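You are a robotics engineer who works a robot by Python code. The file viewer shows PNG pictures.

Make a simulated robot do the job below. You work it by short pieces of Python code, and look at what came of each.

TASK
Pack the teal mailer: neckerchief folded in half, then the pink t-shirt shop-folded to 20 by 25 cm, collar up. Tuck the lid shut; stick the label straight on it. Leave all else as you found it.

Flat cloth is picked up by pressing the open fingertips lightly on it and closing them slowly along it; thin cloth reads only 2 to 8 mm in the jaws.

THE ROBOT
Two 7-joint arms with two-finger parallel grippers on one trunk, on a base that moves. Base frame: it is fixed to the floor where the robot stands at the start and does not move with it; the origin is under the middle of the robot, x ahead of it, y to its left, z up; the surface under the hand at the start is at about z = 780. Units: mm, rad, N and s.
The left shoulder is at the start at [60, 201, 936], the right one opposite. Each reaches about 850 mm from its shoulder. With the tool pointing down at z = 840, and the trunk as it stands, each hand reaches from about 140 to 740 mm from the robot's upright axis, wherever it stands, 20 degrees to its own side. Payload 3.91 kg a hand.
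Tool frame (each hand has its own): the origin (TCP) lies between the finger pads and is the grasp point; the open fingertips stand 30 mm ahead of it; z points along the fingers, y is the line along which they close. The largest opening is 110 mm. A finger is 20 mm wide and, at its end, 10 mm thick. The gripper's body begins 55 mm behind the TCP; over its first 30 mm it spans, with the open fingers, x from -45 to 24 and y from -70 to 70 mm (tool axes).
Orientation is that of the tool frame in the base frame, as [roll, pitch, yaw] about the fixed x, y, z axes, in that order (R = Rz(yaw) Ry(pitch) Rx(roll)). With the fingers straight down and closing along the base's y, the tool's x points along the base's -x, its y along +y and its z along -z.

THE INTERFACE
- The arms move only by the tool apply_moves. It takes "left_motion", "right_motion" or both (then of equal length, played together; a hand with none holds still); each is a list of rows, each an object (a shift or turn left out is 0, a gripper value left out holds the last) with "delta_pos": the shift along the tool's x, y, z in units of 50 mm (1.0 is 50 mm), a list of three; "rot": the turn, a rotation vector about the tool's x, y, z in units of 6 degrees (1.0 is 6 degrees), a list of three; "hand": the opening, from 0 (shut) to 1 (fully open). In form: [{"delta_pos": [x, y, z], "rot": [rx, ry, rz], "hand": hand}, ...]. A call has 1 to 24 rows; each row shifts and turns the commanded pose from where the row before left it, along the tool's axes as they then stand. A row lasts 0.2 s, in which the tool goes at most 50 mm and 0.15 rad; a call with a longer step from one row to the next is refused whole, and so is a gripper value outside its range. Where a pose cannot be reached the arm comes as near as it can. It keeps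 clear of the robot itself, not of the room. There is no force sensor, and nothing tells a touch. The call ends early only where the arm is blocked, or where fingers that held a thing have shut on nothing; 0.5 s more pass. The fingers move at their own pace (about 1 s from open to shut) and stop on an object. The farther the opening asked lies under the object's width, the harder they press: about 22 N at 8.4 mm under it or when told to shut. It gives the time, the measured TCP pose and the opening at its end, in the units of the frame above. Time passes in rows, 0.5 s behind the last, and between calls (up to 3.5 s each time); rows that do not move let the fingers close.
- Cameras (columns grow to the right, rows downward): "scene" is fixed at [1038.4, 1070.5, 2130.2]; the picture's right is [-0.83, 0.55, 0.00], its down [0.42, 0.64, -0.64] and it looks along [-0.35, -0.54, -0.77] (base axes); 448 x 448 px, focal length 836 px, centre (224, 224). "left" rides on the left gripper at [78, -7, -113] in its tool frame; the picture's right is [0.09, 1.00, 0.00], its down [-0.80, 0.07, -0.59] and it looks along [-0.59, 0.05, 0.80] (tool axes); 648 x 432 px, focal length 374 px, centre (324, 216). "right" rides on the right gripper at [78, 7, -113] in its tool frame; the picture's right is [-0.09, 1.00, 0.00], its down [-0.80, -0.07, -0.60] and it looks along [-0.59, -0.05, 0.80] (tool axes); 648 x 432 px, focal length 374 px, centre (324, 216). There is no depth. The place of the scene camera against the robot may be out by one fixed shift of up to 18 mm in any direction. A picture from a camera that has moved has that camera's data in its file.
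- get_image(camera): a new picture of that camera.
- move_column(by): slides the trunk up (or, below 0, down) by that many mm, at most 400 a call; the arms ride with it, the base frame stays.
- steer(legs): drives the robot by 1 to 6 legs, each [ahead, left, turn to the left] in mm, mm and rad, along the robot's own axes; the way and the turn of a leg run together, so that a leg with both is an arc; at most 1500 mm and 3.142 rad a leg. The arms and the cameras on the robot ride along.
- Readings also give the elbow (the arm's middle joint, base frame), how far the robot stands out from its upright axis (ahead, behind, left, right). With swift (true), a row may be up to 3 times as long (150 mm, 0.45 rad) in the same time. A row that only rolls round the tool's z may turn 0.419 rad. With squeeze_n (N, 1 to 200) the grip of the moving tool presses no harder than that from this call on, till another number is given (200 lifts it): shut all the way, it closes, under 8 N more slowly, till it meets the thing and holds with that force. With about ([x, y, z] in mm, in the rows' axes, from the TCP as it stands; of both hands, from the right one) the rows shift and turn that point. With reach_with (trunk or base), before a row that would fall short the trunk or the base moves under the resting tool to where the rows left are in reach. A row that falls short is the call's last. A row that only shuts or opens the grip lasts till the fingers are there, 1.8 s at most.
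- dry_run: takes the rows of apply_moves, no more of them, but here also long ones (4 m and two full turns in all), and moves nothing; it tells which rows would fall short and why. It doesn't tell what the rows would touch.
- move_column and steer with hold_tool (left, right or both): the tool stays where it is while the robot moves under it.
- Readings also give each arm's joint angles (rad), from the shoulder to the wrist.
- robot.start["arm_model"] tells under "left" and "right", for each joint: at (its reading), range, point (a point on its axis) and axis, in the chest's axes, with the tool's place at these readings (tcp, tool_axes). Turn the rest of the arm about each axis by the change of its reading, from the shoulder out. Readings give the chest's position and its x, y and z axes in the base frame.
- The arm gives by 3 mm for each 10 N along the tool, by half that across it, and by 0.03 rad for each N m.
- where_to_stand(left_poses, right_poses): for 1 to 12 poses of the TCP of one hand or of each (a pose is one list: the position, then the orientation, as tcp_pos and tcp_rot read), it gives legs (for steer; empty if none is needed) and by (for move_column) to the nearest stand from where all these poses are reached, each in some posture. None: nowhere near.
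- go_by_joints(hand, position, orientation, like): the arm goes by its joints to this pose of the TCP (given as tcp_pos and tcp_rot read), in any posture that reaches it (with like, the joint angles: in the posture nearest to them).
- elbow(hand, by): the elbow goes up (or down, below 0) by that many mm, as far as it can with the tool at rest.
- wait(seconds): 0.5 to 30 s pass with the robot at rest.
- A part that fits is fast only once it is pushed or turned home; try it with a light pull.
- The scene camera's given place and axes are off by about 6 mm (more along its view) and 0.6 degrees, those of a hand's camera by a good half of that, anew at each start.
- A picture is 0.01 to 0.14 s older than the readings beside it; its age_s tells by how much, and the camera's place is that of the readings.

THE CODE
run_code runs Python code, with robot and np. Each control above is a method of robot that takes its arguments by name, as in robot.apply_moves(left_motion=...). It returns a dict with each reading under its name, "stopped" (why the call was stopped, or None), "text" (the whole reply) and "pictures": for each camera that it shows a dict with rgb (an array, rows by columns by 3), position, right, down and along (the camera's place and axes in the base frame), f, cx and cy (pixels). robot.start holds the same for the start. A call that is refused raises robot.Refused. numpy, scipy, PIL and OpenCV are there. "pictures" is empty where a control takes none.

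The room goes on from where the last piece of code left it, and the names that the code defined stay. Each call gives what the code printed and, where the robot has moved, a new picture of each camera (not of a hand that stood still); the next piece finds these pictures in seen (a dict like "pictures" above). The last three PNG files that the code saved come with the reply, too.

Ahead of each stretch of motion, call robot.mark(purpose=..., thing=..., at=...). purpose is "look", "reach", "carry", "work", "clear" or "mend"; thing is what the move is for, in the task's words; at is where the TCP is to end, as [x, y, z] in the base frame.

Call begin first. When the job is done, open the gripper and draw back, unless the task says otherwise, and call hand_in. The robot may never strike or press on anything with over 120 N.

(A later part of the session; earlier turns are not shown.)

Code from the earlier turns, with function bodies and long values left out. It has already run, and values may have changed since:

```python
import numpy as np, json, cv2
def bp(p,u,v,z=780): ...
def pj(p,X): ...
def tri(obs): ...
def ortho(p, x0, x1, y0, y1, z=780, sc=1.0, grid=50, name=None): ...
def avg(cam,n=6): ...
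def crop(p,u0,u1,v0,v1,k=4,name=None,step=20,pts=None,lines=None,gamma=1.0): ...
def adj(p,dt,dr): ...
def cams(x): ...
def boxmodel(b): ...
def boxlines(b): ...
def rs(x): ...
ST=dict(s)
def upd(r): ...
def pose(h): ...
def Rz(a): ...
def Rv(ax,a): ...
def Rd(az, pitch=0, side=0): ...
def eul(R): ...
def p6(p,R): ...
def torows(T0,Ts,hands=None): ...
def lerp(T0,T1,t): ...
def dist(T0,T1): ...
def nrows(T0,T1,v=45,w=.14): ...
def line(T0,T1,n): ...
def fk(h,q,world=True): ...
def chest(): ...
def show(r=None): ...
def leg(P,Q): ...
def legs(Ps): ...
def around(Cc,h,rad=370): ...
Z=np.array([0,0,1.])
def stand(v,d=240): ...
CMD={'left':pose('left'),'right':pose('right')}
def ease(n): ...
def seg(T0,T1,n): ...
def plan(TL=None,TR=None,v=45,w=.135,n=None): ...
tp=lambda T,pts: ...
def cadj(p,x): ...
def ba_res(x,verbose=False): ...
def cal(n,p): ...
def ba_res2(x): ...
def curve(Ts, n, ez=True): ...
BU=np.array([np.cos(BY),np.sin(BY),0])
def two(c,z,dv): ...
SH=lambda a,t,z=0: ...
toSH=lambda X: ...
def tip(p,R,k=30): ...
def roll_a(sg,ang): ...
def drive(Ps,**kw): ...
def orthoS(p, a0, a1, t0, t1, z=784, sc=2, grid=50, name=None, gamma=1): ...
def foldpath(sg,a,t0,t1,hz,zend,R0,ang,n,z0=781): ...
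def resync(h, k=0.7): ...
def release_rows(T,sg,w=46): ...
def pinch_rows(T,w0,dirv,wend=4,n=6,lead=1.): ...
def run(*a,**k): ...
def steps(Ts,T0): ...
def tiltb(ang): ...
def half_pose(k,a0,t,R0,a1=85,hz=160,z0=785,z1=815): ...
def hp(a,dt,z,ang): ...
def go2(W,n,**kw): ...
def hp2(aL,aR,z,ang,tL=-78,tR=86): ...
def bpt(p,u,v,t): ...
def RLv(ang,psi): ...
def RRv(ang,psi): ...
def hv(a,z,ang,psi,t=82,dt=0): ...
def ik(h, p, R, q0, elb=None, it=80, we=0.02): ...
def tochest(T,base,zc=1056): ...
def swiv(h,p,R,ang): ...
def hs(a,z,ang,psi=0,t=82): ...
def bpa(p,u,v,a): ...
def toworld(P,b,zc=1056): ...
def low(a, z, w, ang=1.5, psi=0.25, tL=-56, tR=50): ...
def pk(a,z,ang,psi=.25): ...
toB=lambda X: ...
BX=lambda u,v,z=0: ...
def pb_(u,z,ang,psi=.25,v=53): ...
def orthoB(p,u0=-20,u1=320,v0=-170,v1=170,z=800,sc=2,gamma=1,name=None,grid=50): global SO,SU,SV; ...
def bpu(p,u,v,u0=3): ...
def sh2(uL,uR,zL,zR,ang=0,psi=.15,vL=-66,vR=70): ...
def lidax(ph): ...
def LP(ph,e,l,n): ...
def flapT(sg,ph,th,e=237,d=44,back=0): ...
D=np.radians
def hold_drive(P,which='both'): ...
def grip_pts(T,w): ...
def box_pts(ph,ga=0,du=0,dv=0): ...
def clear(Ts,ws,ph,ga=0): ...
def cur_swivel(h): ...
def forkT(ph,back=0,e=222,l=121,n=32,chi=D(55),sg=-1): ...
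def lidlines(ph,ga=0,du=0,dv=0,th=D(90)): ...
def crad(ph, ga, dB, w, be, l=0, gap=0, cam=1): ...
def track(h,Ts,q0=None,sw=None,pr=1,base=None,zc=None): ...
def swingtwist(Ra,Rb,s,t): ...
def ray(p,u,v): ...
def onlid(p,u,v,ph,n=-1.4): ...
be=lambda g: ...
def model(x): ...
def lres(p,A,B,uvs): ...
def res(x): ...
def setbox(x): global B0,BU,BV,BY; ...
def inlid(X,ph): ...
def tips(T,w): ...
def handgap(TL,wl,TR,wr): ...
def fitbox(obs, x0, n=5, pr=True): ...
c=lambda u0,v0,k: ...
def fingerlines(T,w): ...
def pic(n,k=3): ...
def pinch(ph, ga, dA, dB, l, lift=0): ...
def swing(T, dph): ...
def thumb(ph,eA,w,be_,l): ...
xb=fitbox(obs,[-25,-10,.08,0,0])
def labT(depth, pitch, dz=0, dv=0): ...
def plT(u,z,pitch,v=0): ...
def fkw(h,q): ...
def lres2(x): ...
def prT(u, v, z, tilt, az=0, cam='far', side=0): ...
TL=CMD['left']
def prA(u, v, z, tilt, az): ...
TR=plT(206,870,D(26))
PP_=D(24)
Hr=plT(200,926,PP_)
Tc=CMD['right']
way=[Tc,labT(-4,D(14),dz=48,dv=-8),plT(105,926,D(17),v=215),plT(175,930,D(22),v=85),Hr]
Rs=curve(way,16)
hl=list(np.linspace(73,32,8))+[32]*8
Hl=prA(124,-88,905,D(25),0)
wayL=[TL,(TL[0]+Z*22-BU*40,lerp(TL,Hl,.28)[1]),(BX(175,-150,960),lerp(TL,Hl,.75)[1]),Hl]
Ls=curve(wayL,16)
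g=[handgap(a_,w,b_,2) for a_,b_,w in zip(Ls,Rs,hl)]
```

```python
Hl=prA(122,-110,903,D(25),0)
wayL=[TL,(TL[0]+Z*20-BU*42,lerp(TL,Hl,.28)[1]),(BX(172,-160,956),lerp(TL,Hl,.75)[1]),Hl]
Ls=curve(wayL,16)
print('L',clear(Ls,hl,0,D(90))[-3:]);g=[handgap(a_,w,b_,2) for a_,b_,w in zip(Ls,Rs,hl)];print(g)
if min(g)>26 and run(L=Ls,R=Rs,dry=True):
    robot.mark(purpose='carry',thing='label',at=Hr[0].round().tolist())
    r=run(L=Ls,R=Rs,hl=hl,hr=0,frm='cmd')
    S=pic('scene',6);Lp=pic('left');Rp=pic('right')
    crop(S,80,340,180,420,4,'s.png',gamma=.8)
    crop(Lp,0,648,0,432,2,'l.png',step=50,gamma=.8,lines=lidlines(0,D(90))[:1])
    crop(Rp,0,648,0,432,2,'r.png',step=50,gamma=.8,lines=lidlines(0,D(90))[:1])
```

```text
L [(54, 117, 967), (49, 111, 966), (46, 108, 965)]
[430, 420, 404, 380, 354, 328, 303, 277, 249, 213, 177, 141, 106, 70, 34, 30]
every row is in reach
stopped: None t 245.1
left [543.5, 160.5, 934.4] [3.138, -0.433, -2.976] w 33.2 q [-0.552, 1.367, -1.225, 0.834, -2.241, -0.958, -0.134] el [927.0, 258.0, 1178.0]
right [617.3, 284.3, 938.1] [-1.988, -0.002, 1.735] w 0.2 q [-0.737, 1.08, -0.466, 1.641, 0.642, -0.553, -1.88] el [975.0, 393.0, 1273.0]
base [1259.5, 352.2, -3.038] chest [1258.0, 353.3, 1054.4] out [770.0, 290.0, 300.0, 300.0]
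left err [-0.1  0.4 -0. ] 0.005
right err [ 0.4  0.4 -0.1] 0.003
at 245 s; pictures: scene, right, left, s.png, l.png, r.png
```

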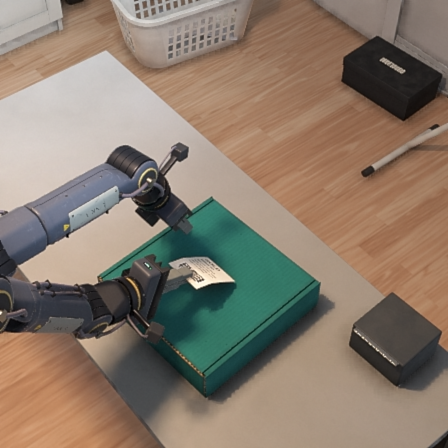

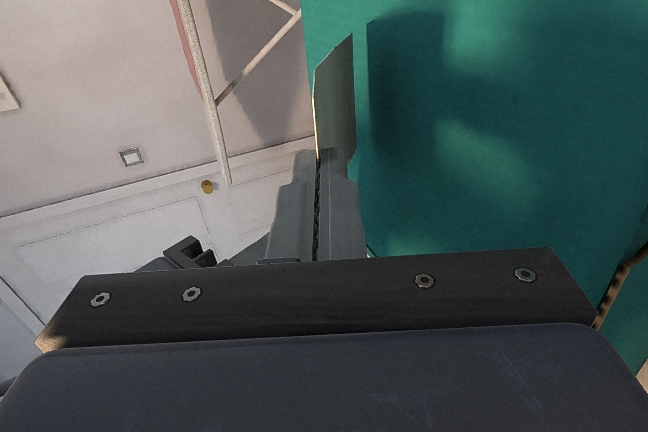

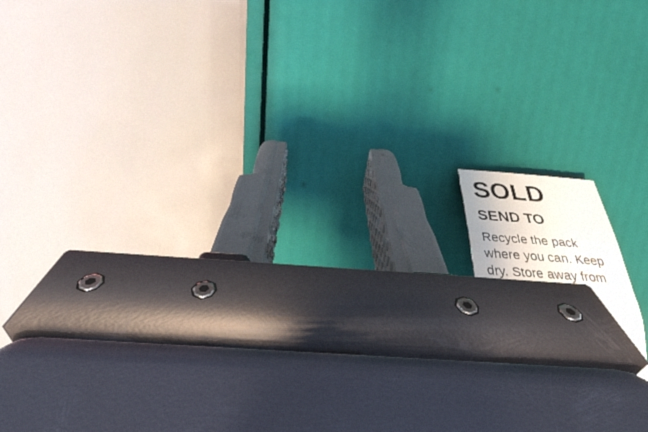

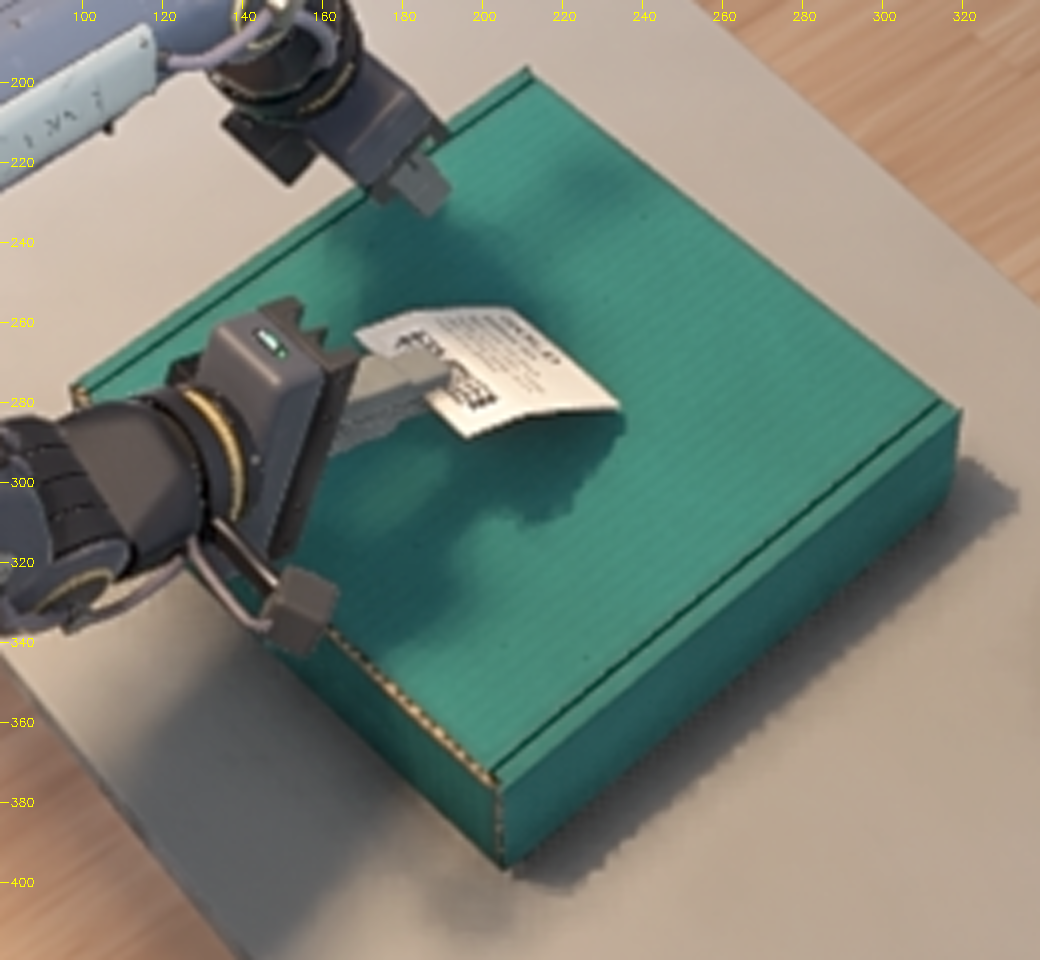

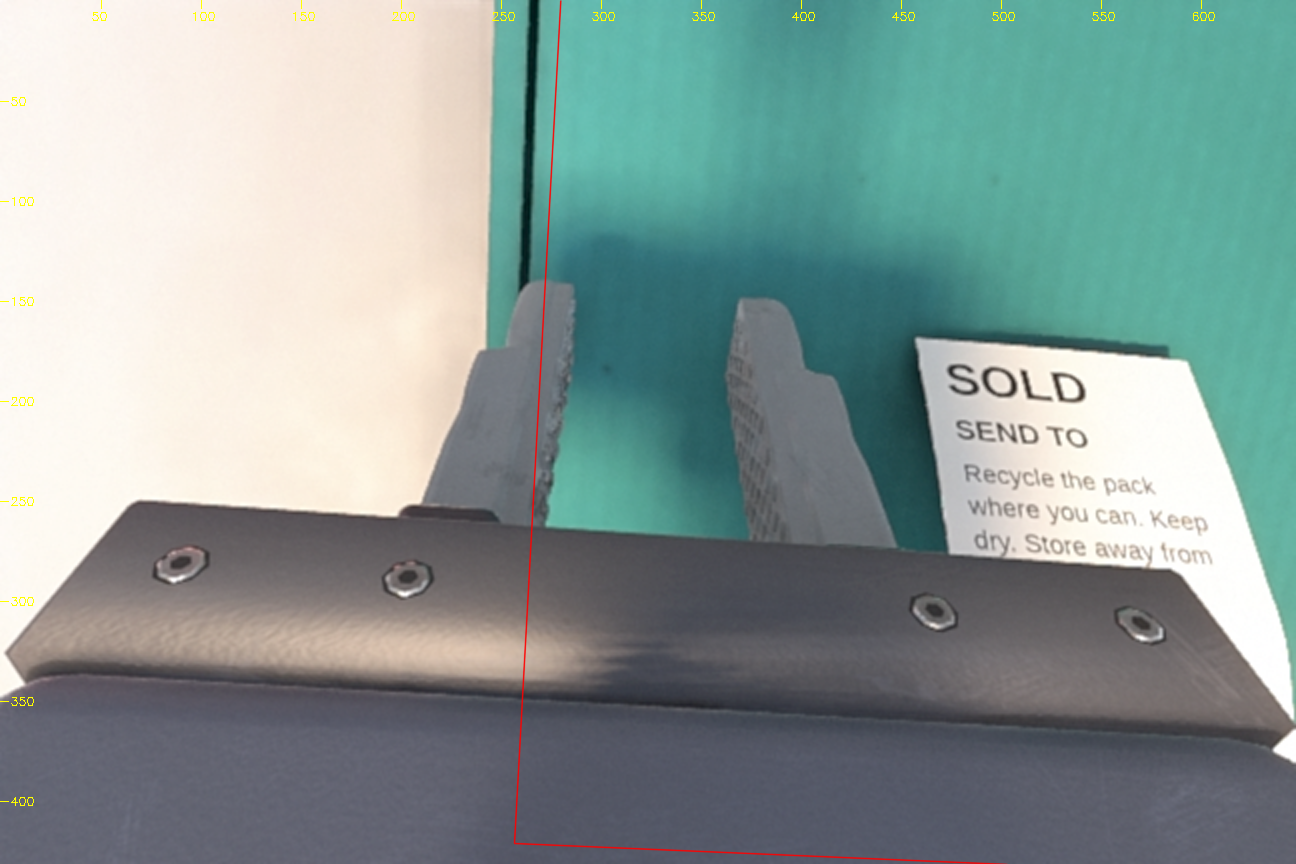

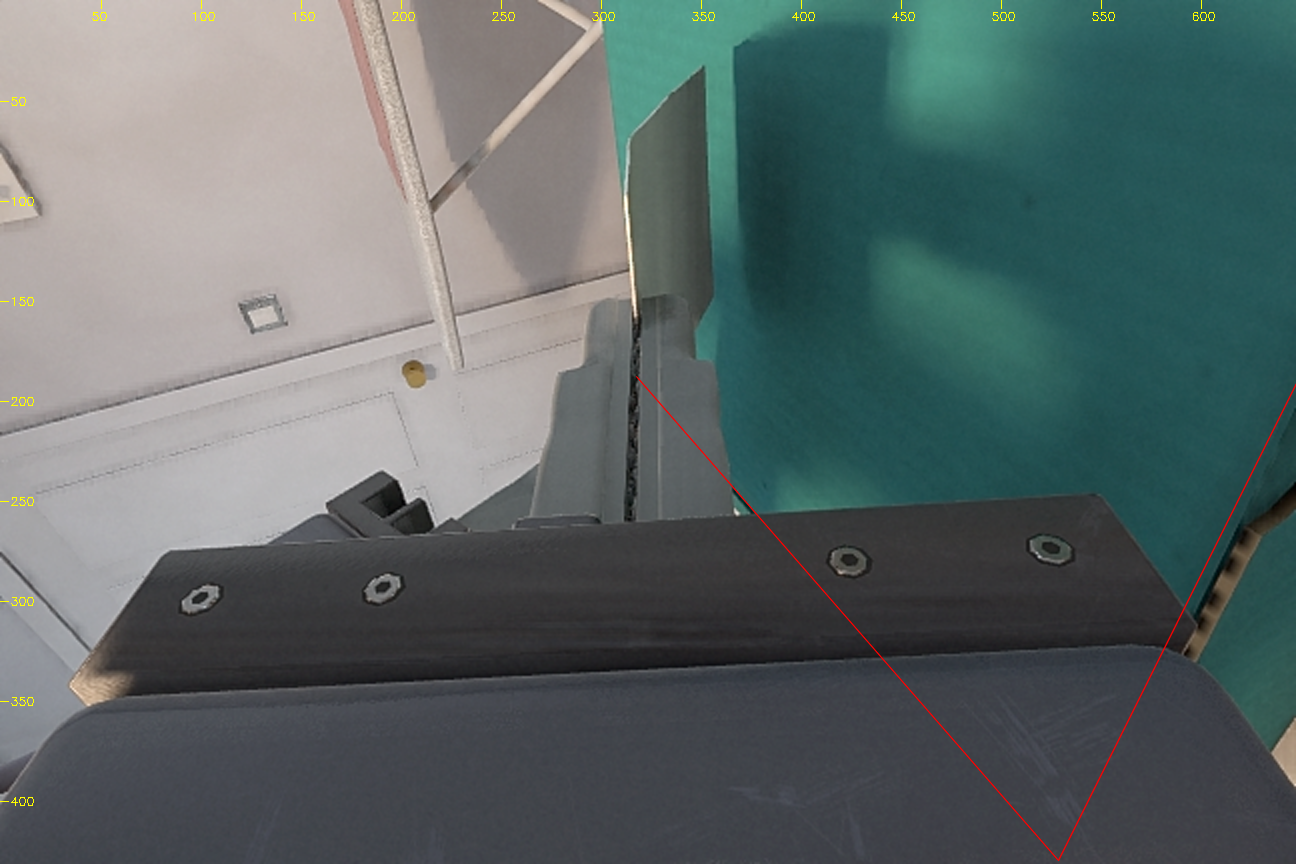

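```python
def edgepts(p,A,B,n=25,hw=5,ch=None,mode='grad'):
    g=p['rgb'].astype(float);g=g.mean(2) if ch is None else g[:,:,ch]
    from scipy.ndimage import map_coordinates,gaussian_filter1d
    A,B=np.array(A,float),np.array(B,float);d=(B-A)/np.linalg.norm(B-A);nn=np.array([-d[1],d[0]]);o=[]
    s=np.arange(-hw,hw+.01,.25)
    for t in np.linspace(0,1,n):
        c0=A+(B-A)*t;pr=0
        for k in(-1,0,1):
            P=c0+d*k+s[:,None]*nn;pr=pr+map_coordinates(g,[P[:,1],P[:,0]],order=1,mode='nearest')
        pr=gaussian_filter1d(pr,2);m=np.abs(np.gradient(pr)) if mode=='grad' else pr.max()-pr
        i=m.argmax();w=np.clip(m-.6*m[i],0,None)*(np.abs(s-s[i])<2);o.append(c0+nn*(w@s)/w.sum())
    return np.array(o)
def lineB(p,pts,z):
    X=np.array([toB(bp(p,u,v,z)) for u,v in pts])[:,:2];m=X.mean(0);d=np.linalg.svd(X-m)[2][0]
    an=np.degrees(np.arctan2(d[1],d[0]));an=(an+45)%90-45
    return 'mid',m.round(1),'angle',round(an,2),'rms',round(float(((X-m)@[-d[1],d[0]]).std()),2),'len',round(float(np.ptp((X-m)@d)))
print('L slit',lineB(Lp,edgepts(Lp,(266,3),(261.5,135),mode='min'),856))
print('L outer',lineB(Lp,edgepts(Lp,(246.5,3),(243,165)),856))
Xl=tri([(Lp,457.5,168.5),(Rp,355.5,149)]);Xr=tri([(Lp,593,180),(Rp,351,33)]);print(toB(Xl[0]),Xl[1],toB(Xr[0]),Xr[1])
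zl=(Xl[0][2]+Xr[0][2])/2
print('label far edge',lineB(Lp,edgepts(Lp,(462,169),(588,179.5),ch=0),zl))
a=c(80,180,4)
print('S right slit',lineB(S,edgepts(S,a(510,758),a(930,408),hw=2,mode='min'),856))
print('S left slit',lineB(S,edgepts(S,a(100,385),a(345,208),hw=2,mode='min'),856))
print('S back',lineB(S,edgepts(S,a(560,95),a(920,382),hw=3,ch=0),856))
print('S label far',lineB(S,edgepts(S,a(520,315),a(615,402),hw=3,ch=0,n=12),zl))
print('S label near',lineB(S,edgepts(S,a(430,402),a(465,433),hw=2,ch=0,n=5),932),toB(bp(S,*a(355,334),932.5)),toB(bp(S,*a(467,438),932.5)))
print('R back',lineB(Rp,edgepts(Rp,(301,3),(309,90),ch=0),856))
```

```text
L slit ('mid', array([  76.8, -143.6]), 'angle', np.float64(0.85), 'rms', 0.05, 'len', 67)
L outer ('mid', array([  85.5, -153.6]), 'angle', np.float64(0.85), 'rms', 0.07, 'len', 83)
[120.42 -37.12 867.61] [array([-2.6,  1.3]), array([-1.2, -1.7])] [120.29  39.47 867.73] [array([-3.1,  0.8]), array([-1.7, -1.8])]
label far edge ('mid', array([119.4,   2.2]), 'angle', np.float64(-0.06), 'rms', 0.1, 'len', 72)
S right slit ('mid', array([151.4, 140.6]), 'angle', np.float64(0.22), 'rms', 0.12, 'len', 270)
S left slit ('mid', array([ 213.2, -138.9]), 'angle', np.float64(-0.14), 'rms', 0.22, 'len', 154)
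S back ('mid', array([5.2, 4.4]), 'angle', np.float64(0.63), 'rms', 0.06, 'len', 248)
S label far ('mid', array([122.8,   7.5]), 'angle', np.float64(-0.56), 'rms', 0.13, 'len', 68)
S label near ('mid', array([217.3,  29.9]), 'angle', np.float64(-1.99), 'rms', 0.09, 'len', 23) [216.36 -32.86 932.5 ] [217.82  44.17 932.5 ]
R back ('mid', array([ 9.5, 11.4]), 'angle', np.float64(7.13), 'rms', 2.67, 'len', 70)
at 245 s; pictures: none, as the robot has not moved
```

```python
xb2=[xb[0],xb[1]-6,xb[2]+D(.85)];setbox(xb2)
UF=110.
def layT(hK): return plT(UF+21+np.sqrt(76.9**2-hK**2),856.4+hK+9.4,PP_)
hs=[49,45,39,31,23,15,9,5.5,4.4]
Rs=[lerp(CMD['right'],layT(52),.35),lerp(CMD['right'],layT(52),.85)]+[layT(h) for h in hs]+[layT(4.4)]*4
Pl=prA(121,0,866,D(25),0)
Ls=[CMD['left']]*6+curve([CMD['left'],prA(120,-45,890,D(25),0),prA(121,-4,874,D(25),0),Pl],9)
print(steps(Rs,CMD['right']));print(steps(Ls,CMD['left']));print(clear(Rs[-6:-3],[2]*3,0,D(90)));g=[handgap(a_,33,b_,2) for a_,b_ in zip(Ls,Rs)];print(g)
if min(g)>14 and run(L=Ls,R=Rs,dry=True):
    robot.mark(purpose='carry',thing='label',at=Rs[-1][0].round().tolist())
    r=run(L=Ls,R=Rs,hl=32,hr=0,frm='cmd')
    S=pic('scene',6);Lp=pic('left');Rp=pic('right')
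    LB=[[BX(u,v,856.5) for u,v in[(UF,-38.6),(UF,38.6),(UF+116,38.6),(UF+116,-38.6),(UF,-38.6)]]]
    crop(S,80,340,180,420,4,'s.png',gamma=.8)
    crop(Lp,0,648,0,432,2,'l.png',step=50,gamma=.8,lines=lidlines(0,D(90))[:1]+LB)
    crop(Rp,0,648,0,432,2,'r.png',step=50,gamma=.8,lines=LB)
```

```text
B0 [393.6 238.3   0. ] BY 0.1801
[(6, 0.01), (8, 0.01), (4, 0.0), (5, 0.0), (7, 0.0), (9, 0.0), (9, 0.0), (8, 0.0), (6, 0.0), (4, 0.0), (1, 0.0), (0, 0.0), (0, 0.0), (0, 0.0), (0, 0.0)]
[(0, 0.0), (0, 0.0), (0, 0.0), (0, 0.0), (0, 0.0), (0, 0.0), (7, 0.0), (14, 0.0), (14, 0.0), (14, 0.0), (14, 0.0), (15, 0.0), (15, 0.0), (12, 0.0), (7, 0.0)]
[(4, 10, 848), (3, 9, 847), (3, 9, 847)]
[25, 20, 22, 26, 33, 39, 45, 50, 53, 53, 52, 50, 47, 44, 38]
every row is in reach
STOP time: 248.1
left_tcp_pos: [530.9, 225.1, 920.0]
left_tcp_rot: [-3.14, -0.436, -2.969]
left_width: 33.2
left_joint angles: [-0.583, 1.468, -1.255, 0.693, -2.258, -0.995, 0.052]
left_elbow: [926.0, 280.0, 1150.0]
right_tcp_pos: [624.9, 281.5, 882.3]
right_tcp_rot: [-1.99, -0.003, 1.747]
right_width: 0.2
right_joint angles: [-0.559, 1.157, -0.248, 1.634, 0.583, -0.733, -1.96]
right_elbow: [931.0, 415.0, 1238.0]
left joints allow a turn about the tool's z of: [3.142, 0.0]
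right joints allow a turn about the tool's z of: [6.283, 0.0]
trunk travel left (down, up): [-498.0, 92.0]
robot x, y, heading: [1259.5, 352.1, -3.038]
stands out: [780.0, 290.0, 300.0, 300.0]
chest position: [1257.9, 353.4, 1053.9]
chest axes: [[-0.995, -0.1, -0.0028], [0.1, -0.995, 0.0], [-0.0028, -0.0003, 1.0]]
stopped in row 13 (left hand): the arm was blocked (arm near the other arm); the commanded pose is now the measured one
stopped: stopped in row 13 (left hand): the arm was blocked (arm near the other arm); the commanded pose is now the measured one t 248.1
left [530.9, 225.1, 920.0] [-3.14, -0.436, -2.969] w 33.2 q [-0.583, 1.468, -1.255, 0.693, -2.258, -0.995, 0.052] el [926.0, 280.0, 1150.0]
right [624.9, 281.5, 882.3] [-1.99, -0.003, 1.747] w 0.2 q [-0.559, 1.157, -0.248, 1.634, 0.583, -0.733, -1.96] el [931.0, 415.0, 1238.0]
base [1259.5, 352.1, -3.038] chest [1257.9, 353.4, 1053.9] out [780.0, 290.0, 300.0, 300.0]
left err [  5.8 -37.1  22.6] 0.007
right err [-0.1  1.1 -0.1] 0.005
!! stopped in row 13 (left hand): the arm was blocked (arm near the other arm); the commanded pose is now the measured one
at 248 s; pictures: scene, right, left, s.png, l.png, r.png
```

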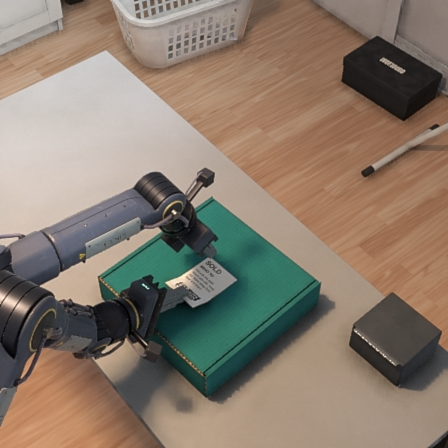

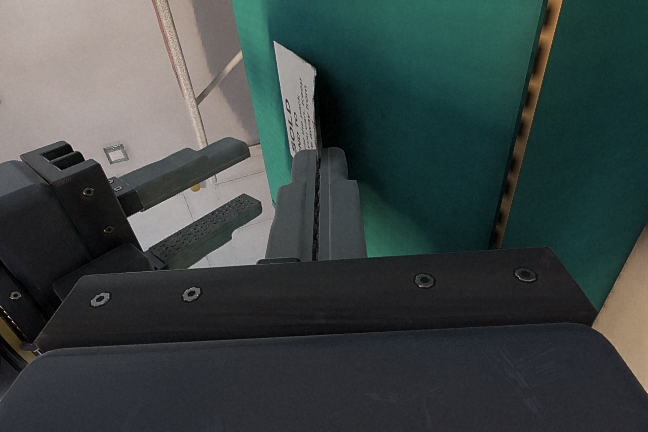

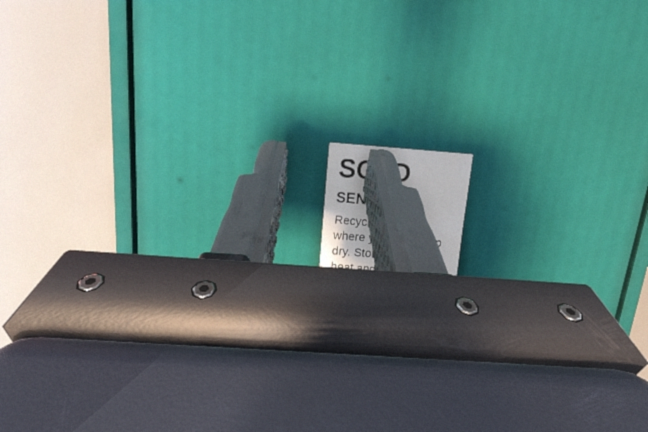

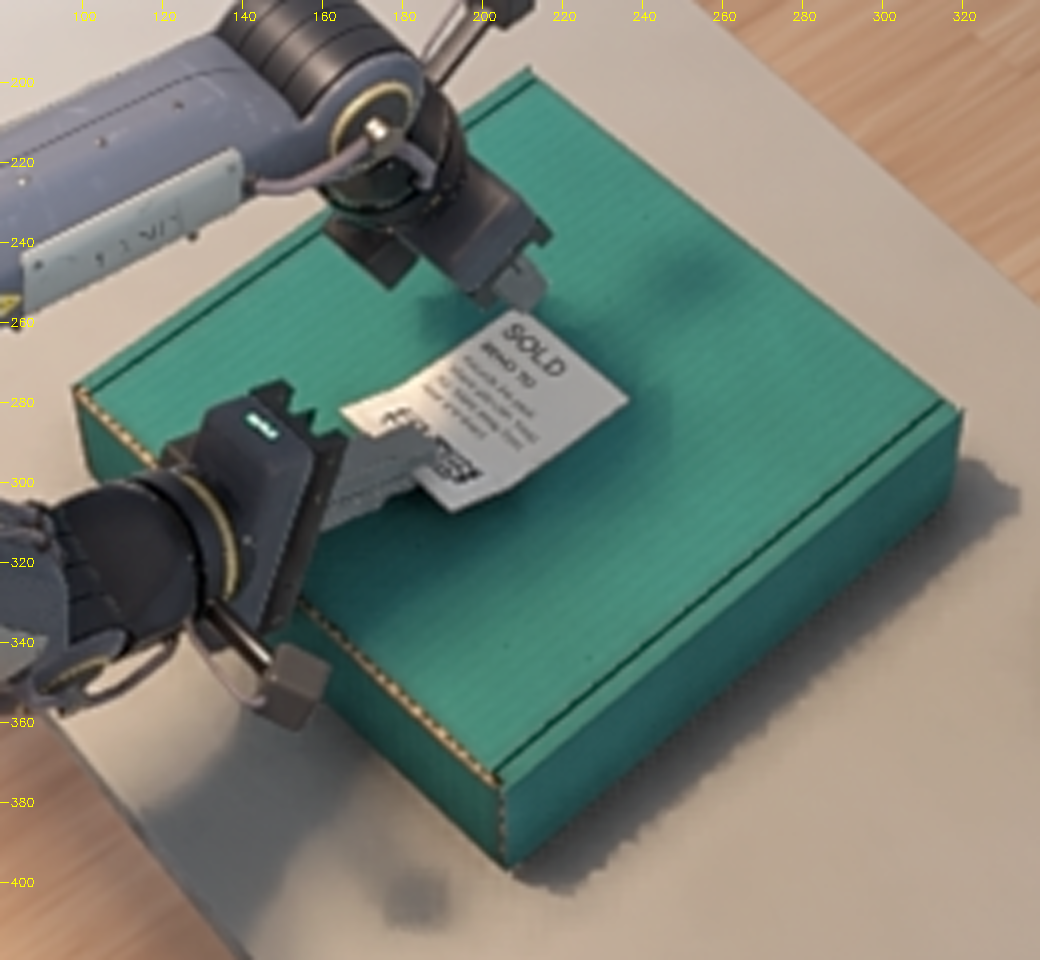

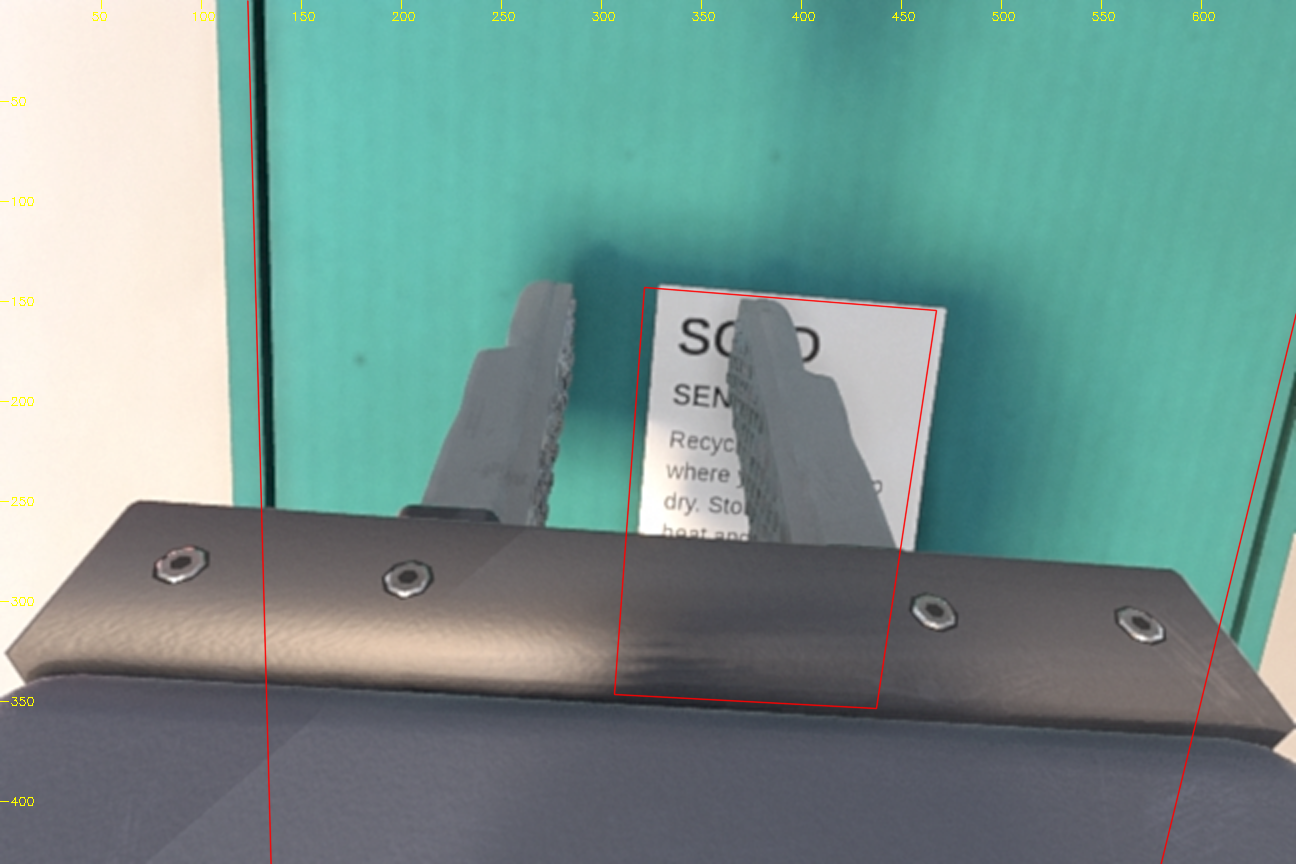

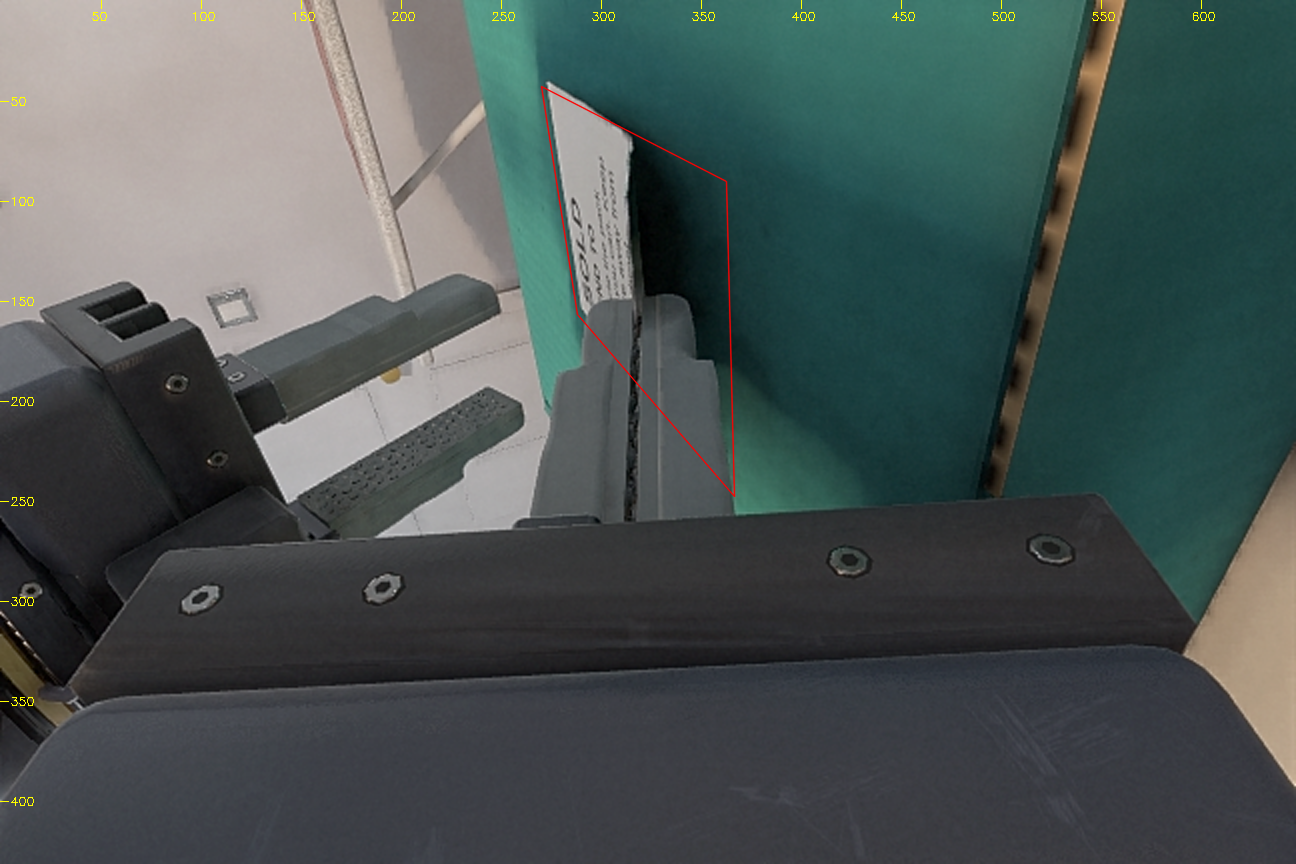

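```python
print('label L edge',lineB(Lp,edgepts(Lp,(328.5,146),(318.5,262),ch=0),856.5));print('label R edge',lineB(Lp,edgepts(Lp,(472,158),(457.5,270),ch=0),856.5));print('far',lineB(Lp,edgepts(Lp,(333,142),(468,153.3),hw=2.5,ch=0),856.5))
print('slit L',lineB(Lp,edgepts(Lp,(129,3),(134,248),mode='min'),856))
robot.mark(purpose='mend',thing='label',at=pose('left')[0].round().tolist())
r=upd(robot.elbow(hand='left',by=40));show(r);print([l for l in r['text'].split('\n')][-2:])
CMD['left']=pose('left')
```

```text
label L edge ('mid', array([142.1, -35.2]), 'angle', np.float64(-0.19), 'rms', 0.05, 'len', 63)
label R edge ('mid', array([142.1,  41.9]), 'angle', np.float64(1.03), 'rms', 0.08, 'len', 62)
far ('mid', array([109.1,   2.8]), 'angle', np.float64(-0.26), 'rms', 0.05, 'len', 72)
slit L ('mid', array([ 110. , -134.8]), 'angle', np.float64(-0.1), 'rms', 0.05, 'len', 121)
stopped: None t 249.1
left [531.0, 224.9, 919.6] [-3.14, -0.436, -2.969] w 33.2 q [-0.52, 1.356, -0.871, 0.691, -2.707, -0.913, 0.187] el [923.0, 248.0, 1177.0]
right [624.9, 281.4, 882.4] [-1.99, -0.003, 1.745] w 0.2 q [-0.56, 1.155, -0.248, 1.634, 0.585, -0.731, -1.962] el [931.0, 415.0, 1238.0]
base [1259.5, 352.2, -3.038] chest [1257.9, 353.3, 1053.2] out [780.0, 290.0, 300.0, 300.0]
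['chest position: [1257.9, 353.3, 1053.2]', 'chest axes: [[-0.995, -0.1001, -0.0029], [0.1001, -0.995, -0.0001], [-0.0028, -0.0004, 1.0]]']
at 249 s; pictures: scene
```

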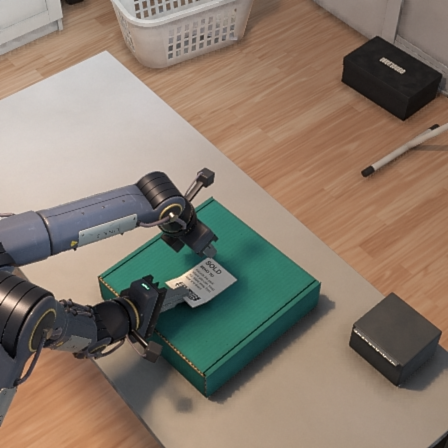

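```python
Pl=prA(121,-4,854.6,D(25),0)
Ls=curve([CMD['left'],prA(121,-12,874,D(25),0),prA(121,-4,862,D(25),0)],4,ez=False)+[prA(121,-4,857.5,D(25),0),Pl]
print(steps(Ls,CMD['left']))
if run(L=Ls,dry=True):
    robot.mark(purpose='work',thing='label',at=Pl[0].round().tolist())
    r=run(L=Ls,hl=32,frm='cmd')
    print('lowest tip z',grip_pts(pose('left'),33)[0][:,2].min())
    Lp=pic('left');Rp=pic('right')
    crop(Lp,150,550,60,300,3,'l.png',step=50,gamma=.8)
    crop(Rp,160,420,0,270,4,'r.png',step=20,gamma=.7)
```

```text
[(12, 0.0), (11, 0.0), (10, 0.0), (11, 0.0), (4, 0.0), (3, 0.0)]
every row is in reach
stopped: None t 250.5
left [525.8, 258.8, 888.6] [-3.14, -0.436, -2.962] w 33.0 q [-0.546, 1.494, -1.028, 0.599, -2.531, -0.935, 0.229] el [919.0, 273.0, 1140.0]
right [625.0, 281.3, 882.4] [-1.99, -0.002, 1.747] w 0.2 q [-0.557, 1.161, -0.246, 1.632, 0.581, -0.733, -1.958] el [930.0, 415.0, 1238.0]
base [1259.5, 352.2, -3.038] chest [1258.2, 353.5, 1054.9] out [780.0, 290.0, 300.0, 300.0]
left err [-0.1  0.5  2.6] 0.001
lowest tip z 857.1451616077926
at 251 s; pictures: scene, left, l.png, r.png
```

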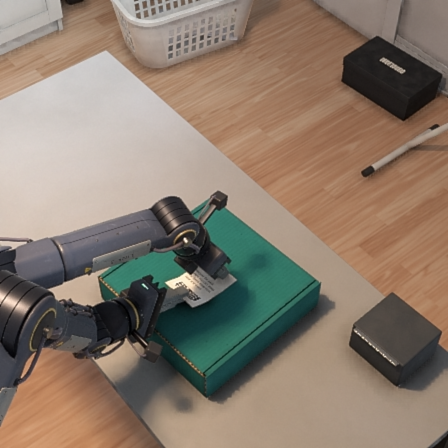

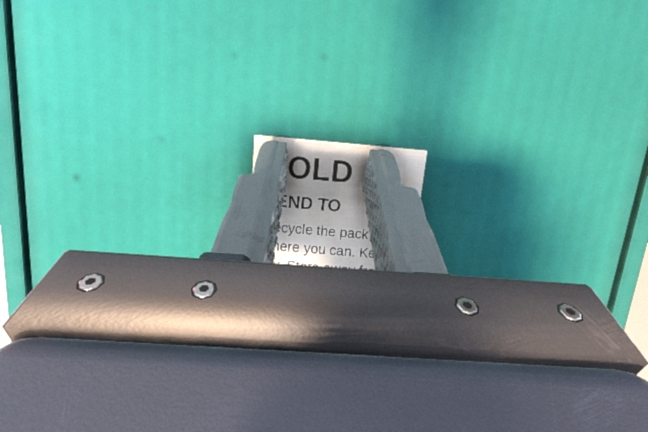

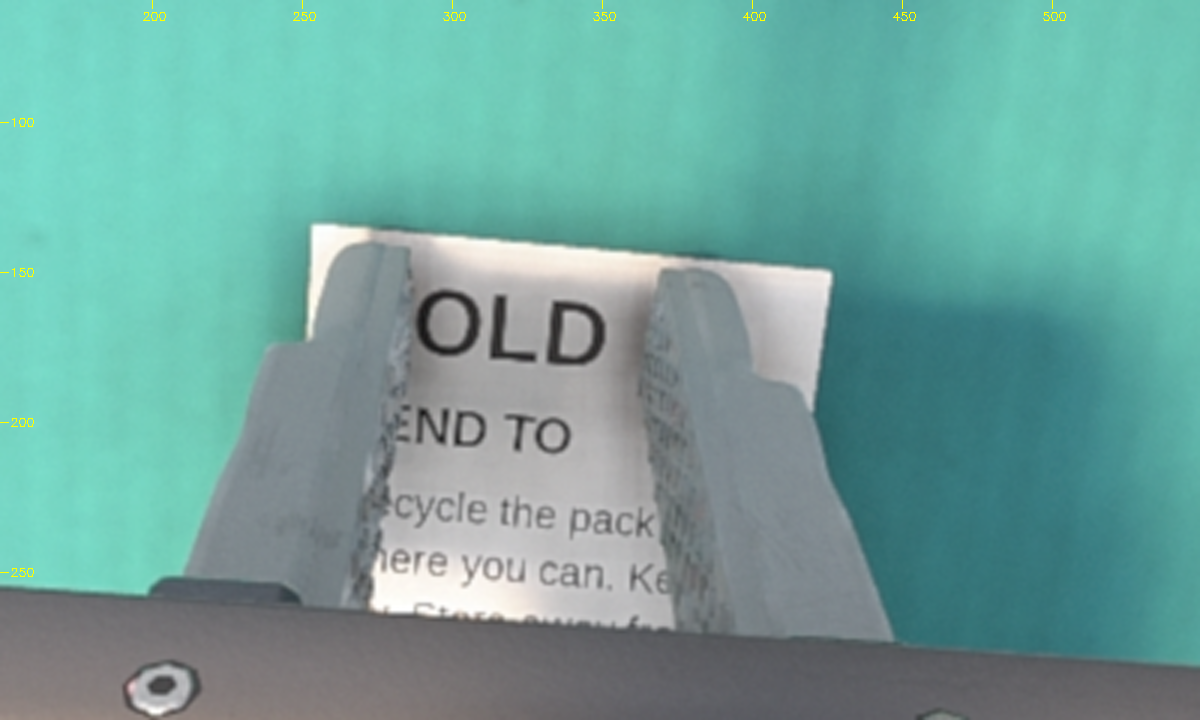

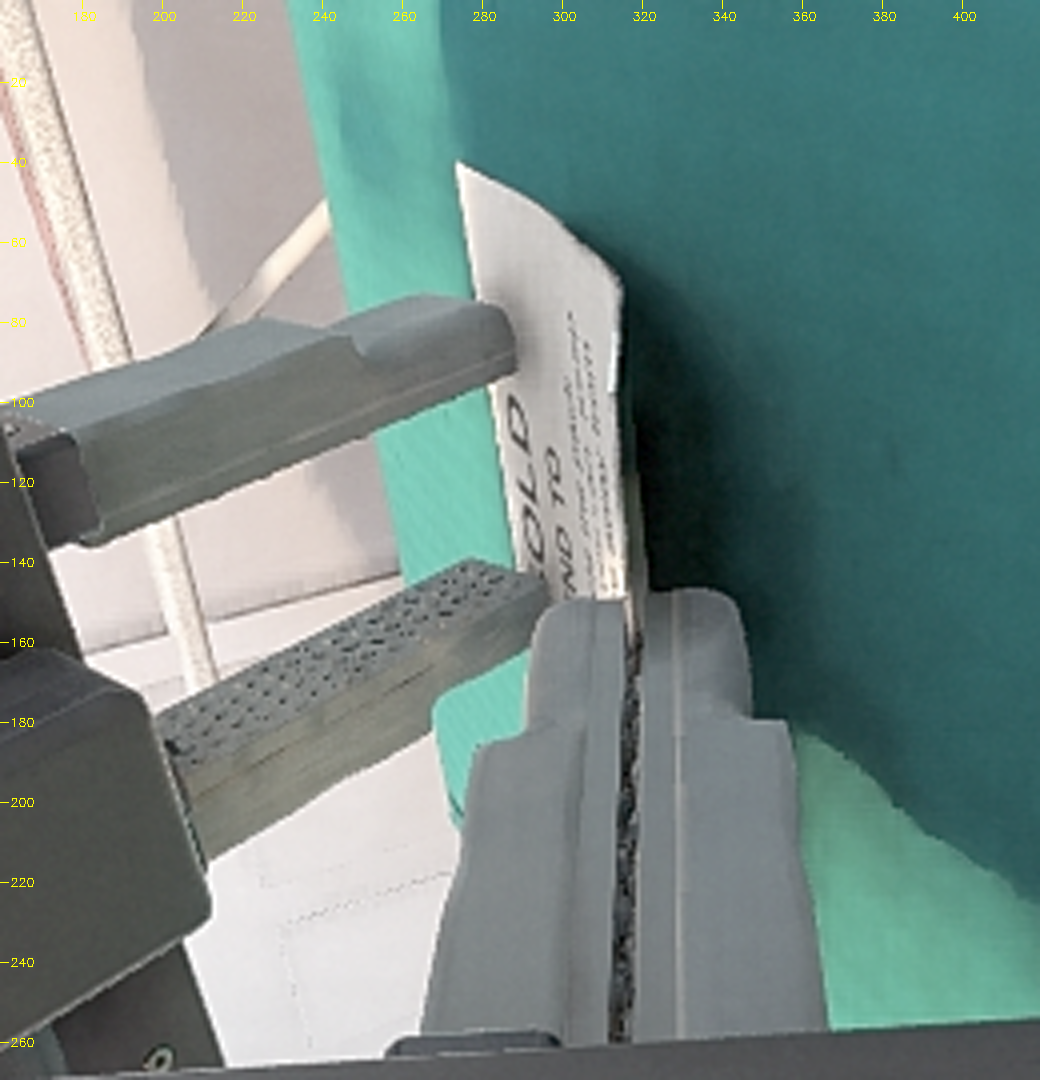

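```python
Tc=CMD['right'];zt=Tc[1][:,2]
T1=(Tc[0]+Z*4,Tc[1])
Tend=plT(318,945,D(30),v=190)
Rs=[T1,T1,T1,(T1[0]-zt*5+BU*1.5,Tc[1])]+curve([(T1[0]-zt*5+BU*1.5,Tc[1]),(T1[0]-zt*22+BU*8,Tc[1]),plT(268,905,D(25),v=22),plT(305,935,D(28),v=100),Tend],9)
hr=[13]*7+[30,50,70,85,85,85]
print(steps(Rs,Tc));print(clear(Rs,hr,0,D(90)))
if run(R=Rs,dry=True):
    robot.mark(purpose='clear',thing='label',at=Tend[0].round().tolist())
    r=run(R=Rs,hr=hr,frm='cmd')
    S=pic('scene',6);Lp=pic('left');Rp=pic('right')
    crop(S,140,270,220,340,8,'s.png',gamma=.8,step=10)
    crop(Rp,0,648,0,432,2,'r.png',step=50,gamma=.8,lines=LB)
```

```text
[(4, 0.0), (0, 0.0), (0, 0.0), (6, 0.0), (16, 0.0), (31, 0.01), (31, 0.01), (32, 0.02), (33, 0.02), (31, 0.02), (31, 0.01), (32, 0.01), (16, 0.01)]
[(3, 11, 851), (3, 11, 851), (3, 11, 851), (5, 17, 853), (9, 33, 857), (23, 62, 872), (37, 86, 888), (43, 106, 902), (48, 122, 914), (52, 132, 921), (57, 140, 927), (65, 145, 931), (72, 147, 932)]
every row is in reach
stopped: None t 254.1
left [525.8, 259.2, 888.4] [-3.14, -0.436, -2.962] w 33.0 q [-0.545, 1.494, -1.026, 0.595, -2.531, -0.937, 0.229] el [919.0, 273.0, 1139.0]
right [699.2, 486.4, 960.9] [-2.093, -0.007, 1.744] w 85.6 q [-0.243, 0.553, -0.269, 2.164, 0.096, -0.607, -1.869] el [1004.0, 589.0, 1340.1]
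base [1259.5, 352.2, -3.038] chest [1258.6, 354.1, 1054.5] out [780.0, 290.0, 300.0, 320.0]
right err [ 1.2 -0.4  0.9] 0.01
at 254 s; pictures: scene, right, s.png, r.png
```

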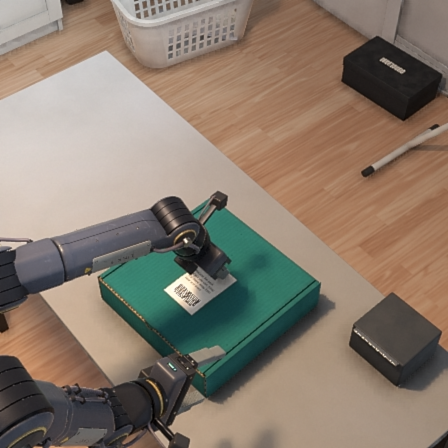

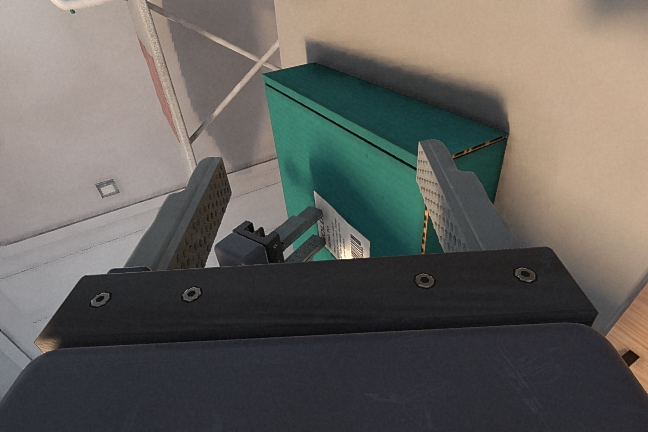

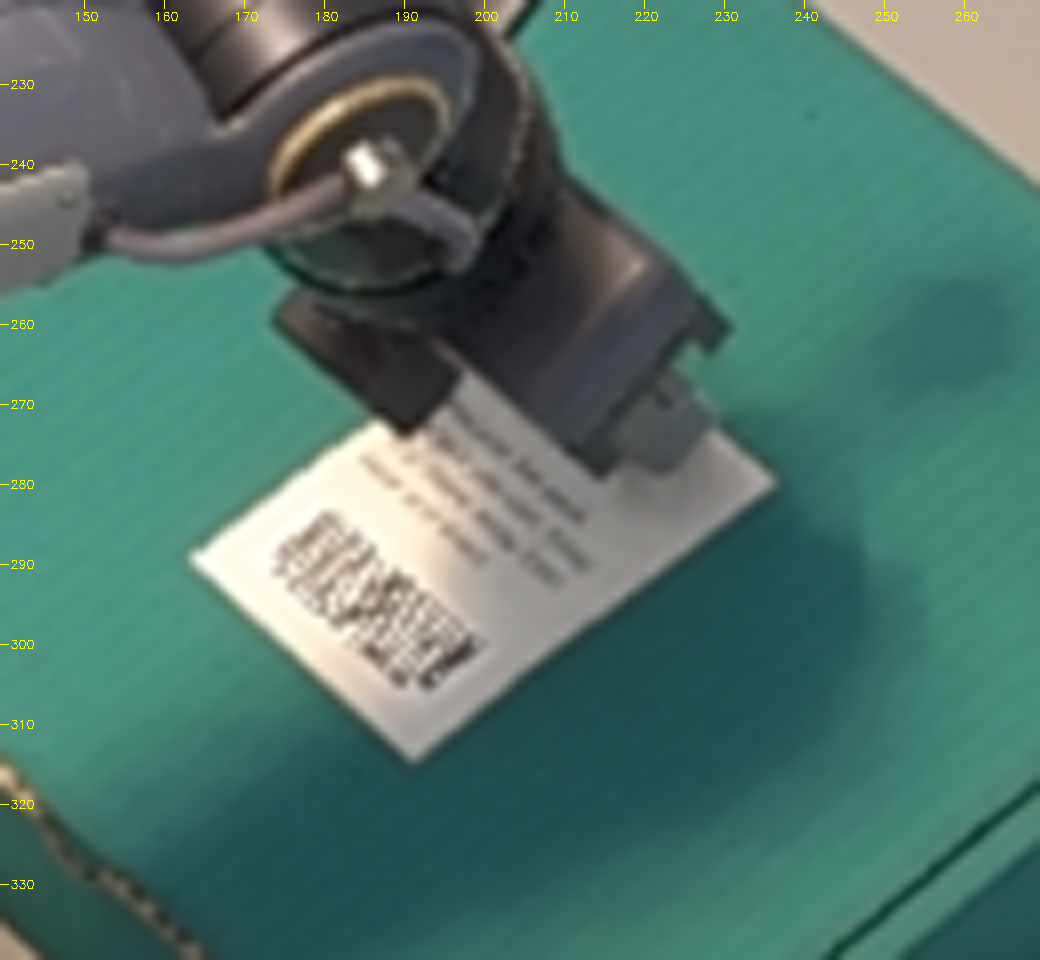

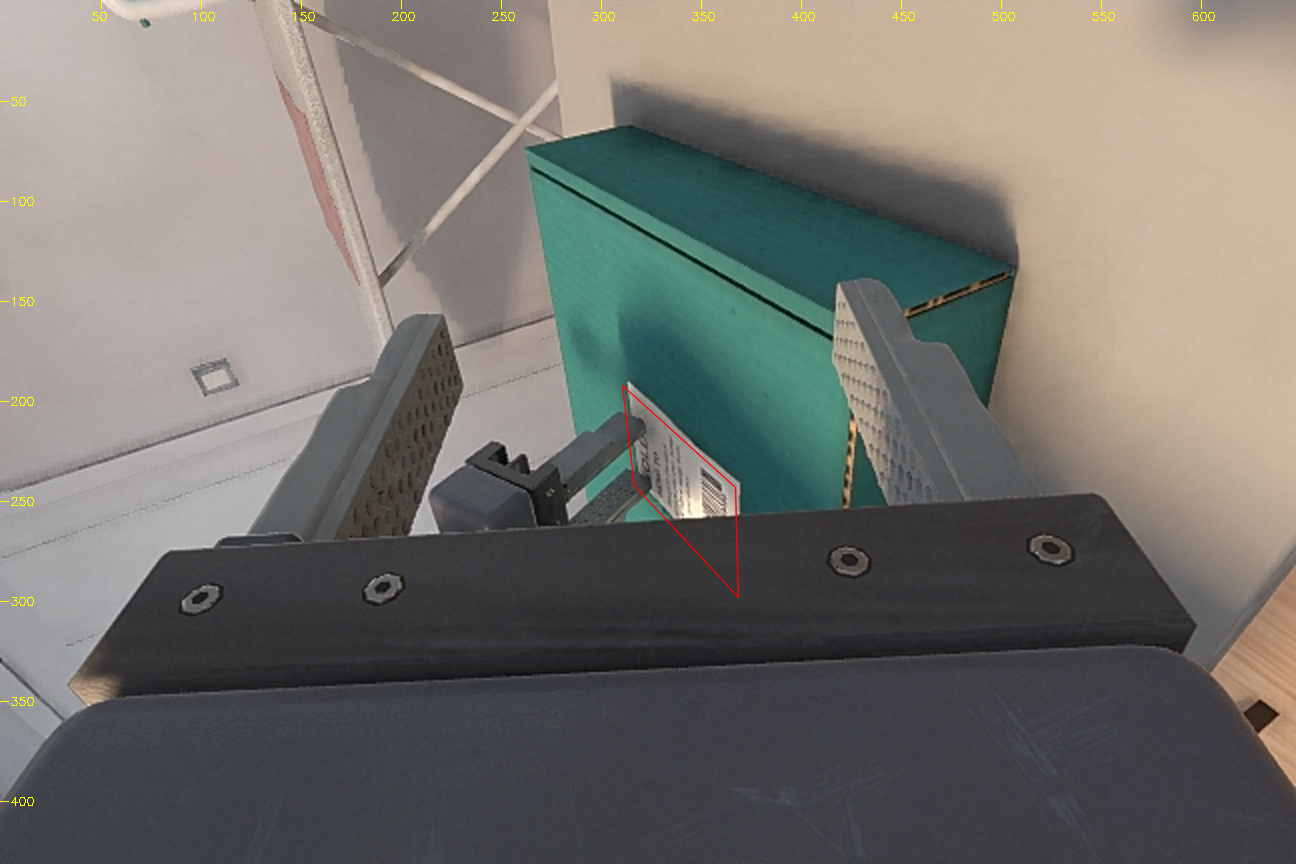

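```python
u0,v0=121,-4
for u1 in(144,166,188,209):
    v1=3;P=lambda k,z:prA(u0+(u1-u0)*k,v0+(v1-v0)*k,z,D(25),0)
    Ls=[P(.08,862),P(.75,863),P(1,858),P(1,854.3)]
    robot.mark(purpose='work',thing='label',at=Ls[-1][0].round().tolist())
    r=run(L=Ls,hl=32,frm='cmd',quiet=True)
    print(u1,r.get('stopped'),'err',(pose('left')[0]-Ls[-1][0]).round(1),'tip z',grip_pts(pose('left'),33)[0][:,2].min().round(1),ST['left_joint angles'])
    if r.get('stopped'): break
    u0,v0=u1,v1
S=pic('scene',6);Lp=pic('left');Rp=pic('right')
crop(Lp,0,648,0,432,2,'l.png',step=50,gamma=.9)
crop(Rp,250,530,40,270,4,'r.png',step=20,gamma=.7)
```

```text
144 None err [0.1 0.4 2.6] tip z 856.8 [-0.648, 1.475, -1.079, 0.768, -2.442, -0.88, 0.171]
166 None err [0.  0.4 2.4] tip z 856.6 [-0.723, 1.436, -1.066, 0.922, -2.426, -0.815, 0.127]
188 None err [-0.3  0.7  2. ] tip z 856.2 [-0.787, 1.405, -1.058, 1.049, -2.41, -0.761, 0.096]
209 None err [-0.1  0.9  1.8] tip z 856.1 [-0.845, 1.375, -1.047, 1.159, -2.396, -0.714, 0.07]
at 258 s; pictures: scene, left, l.png, r.png
```

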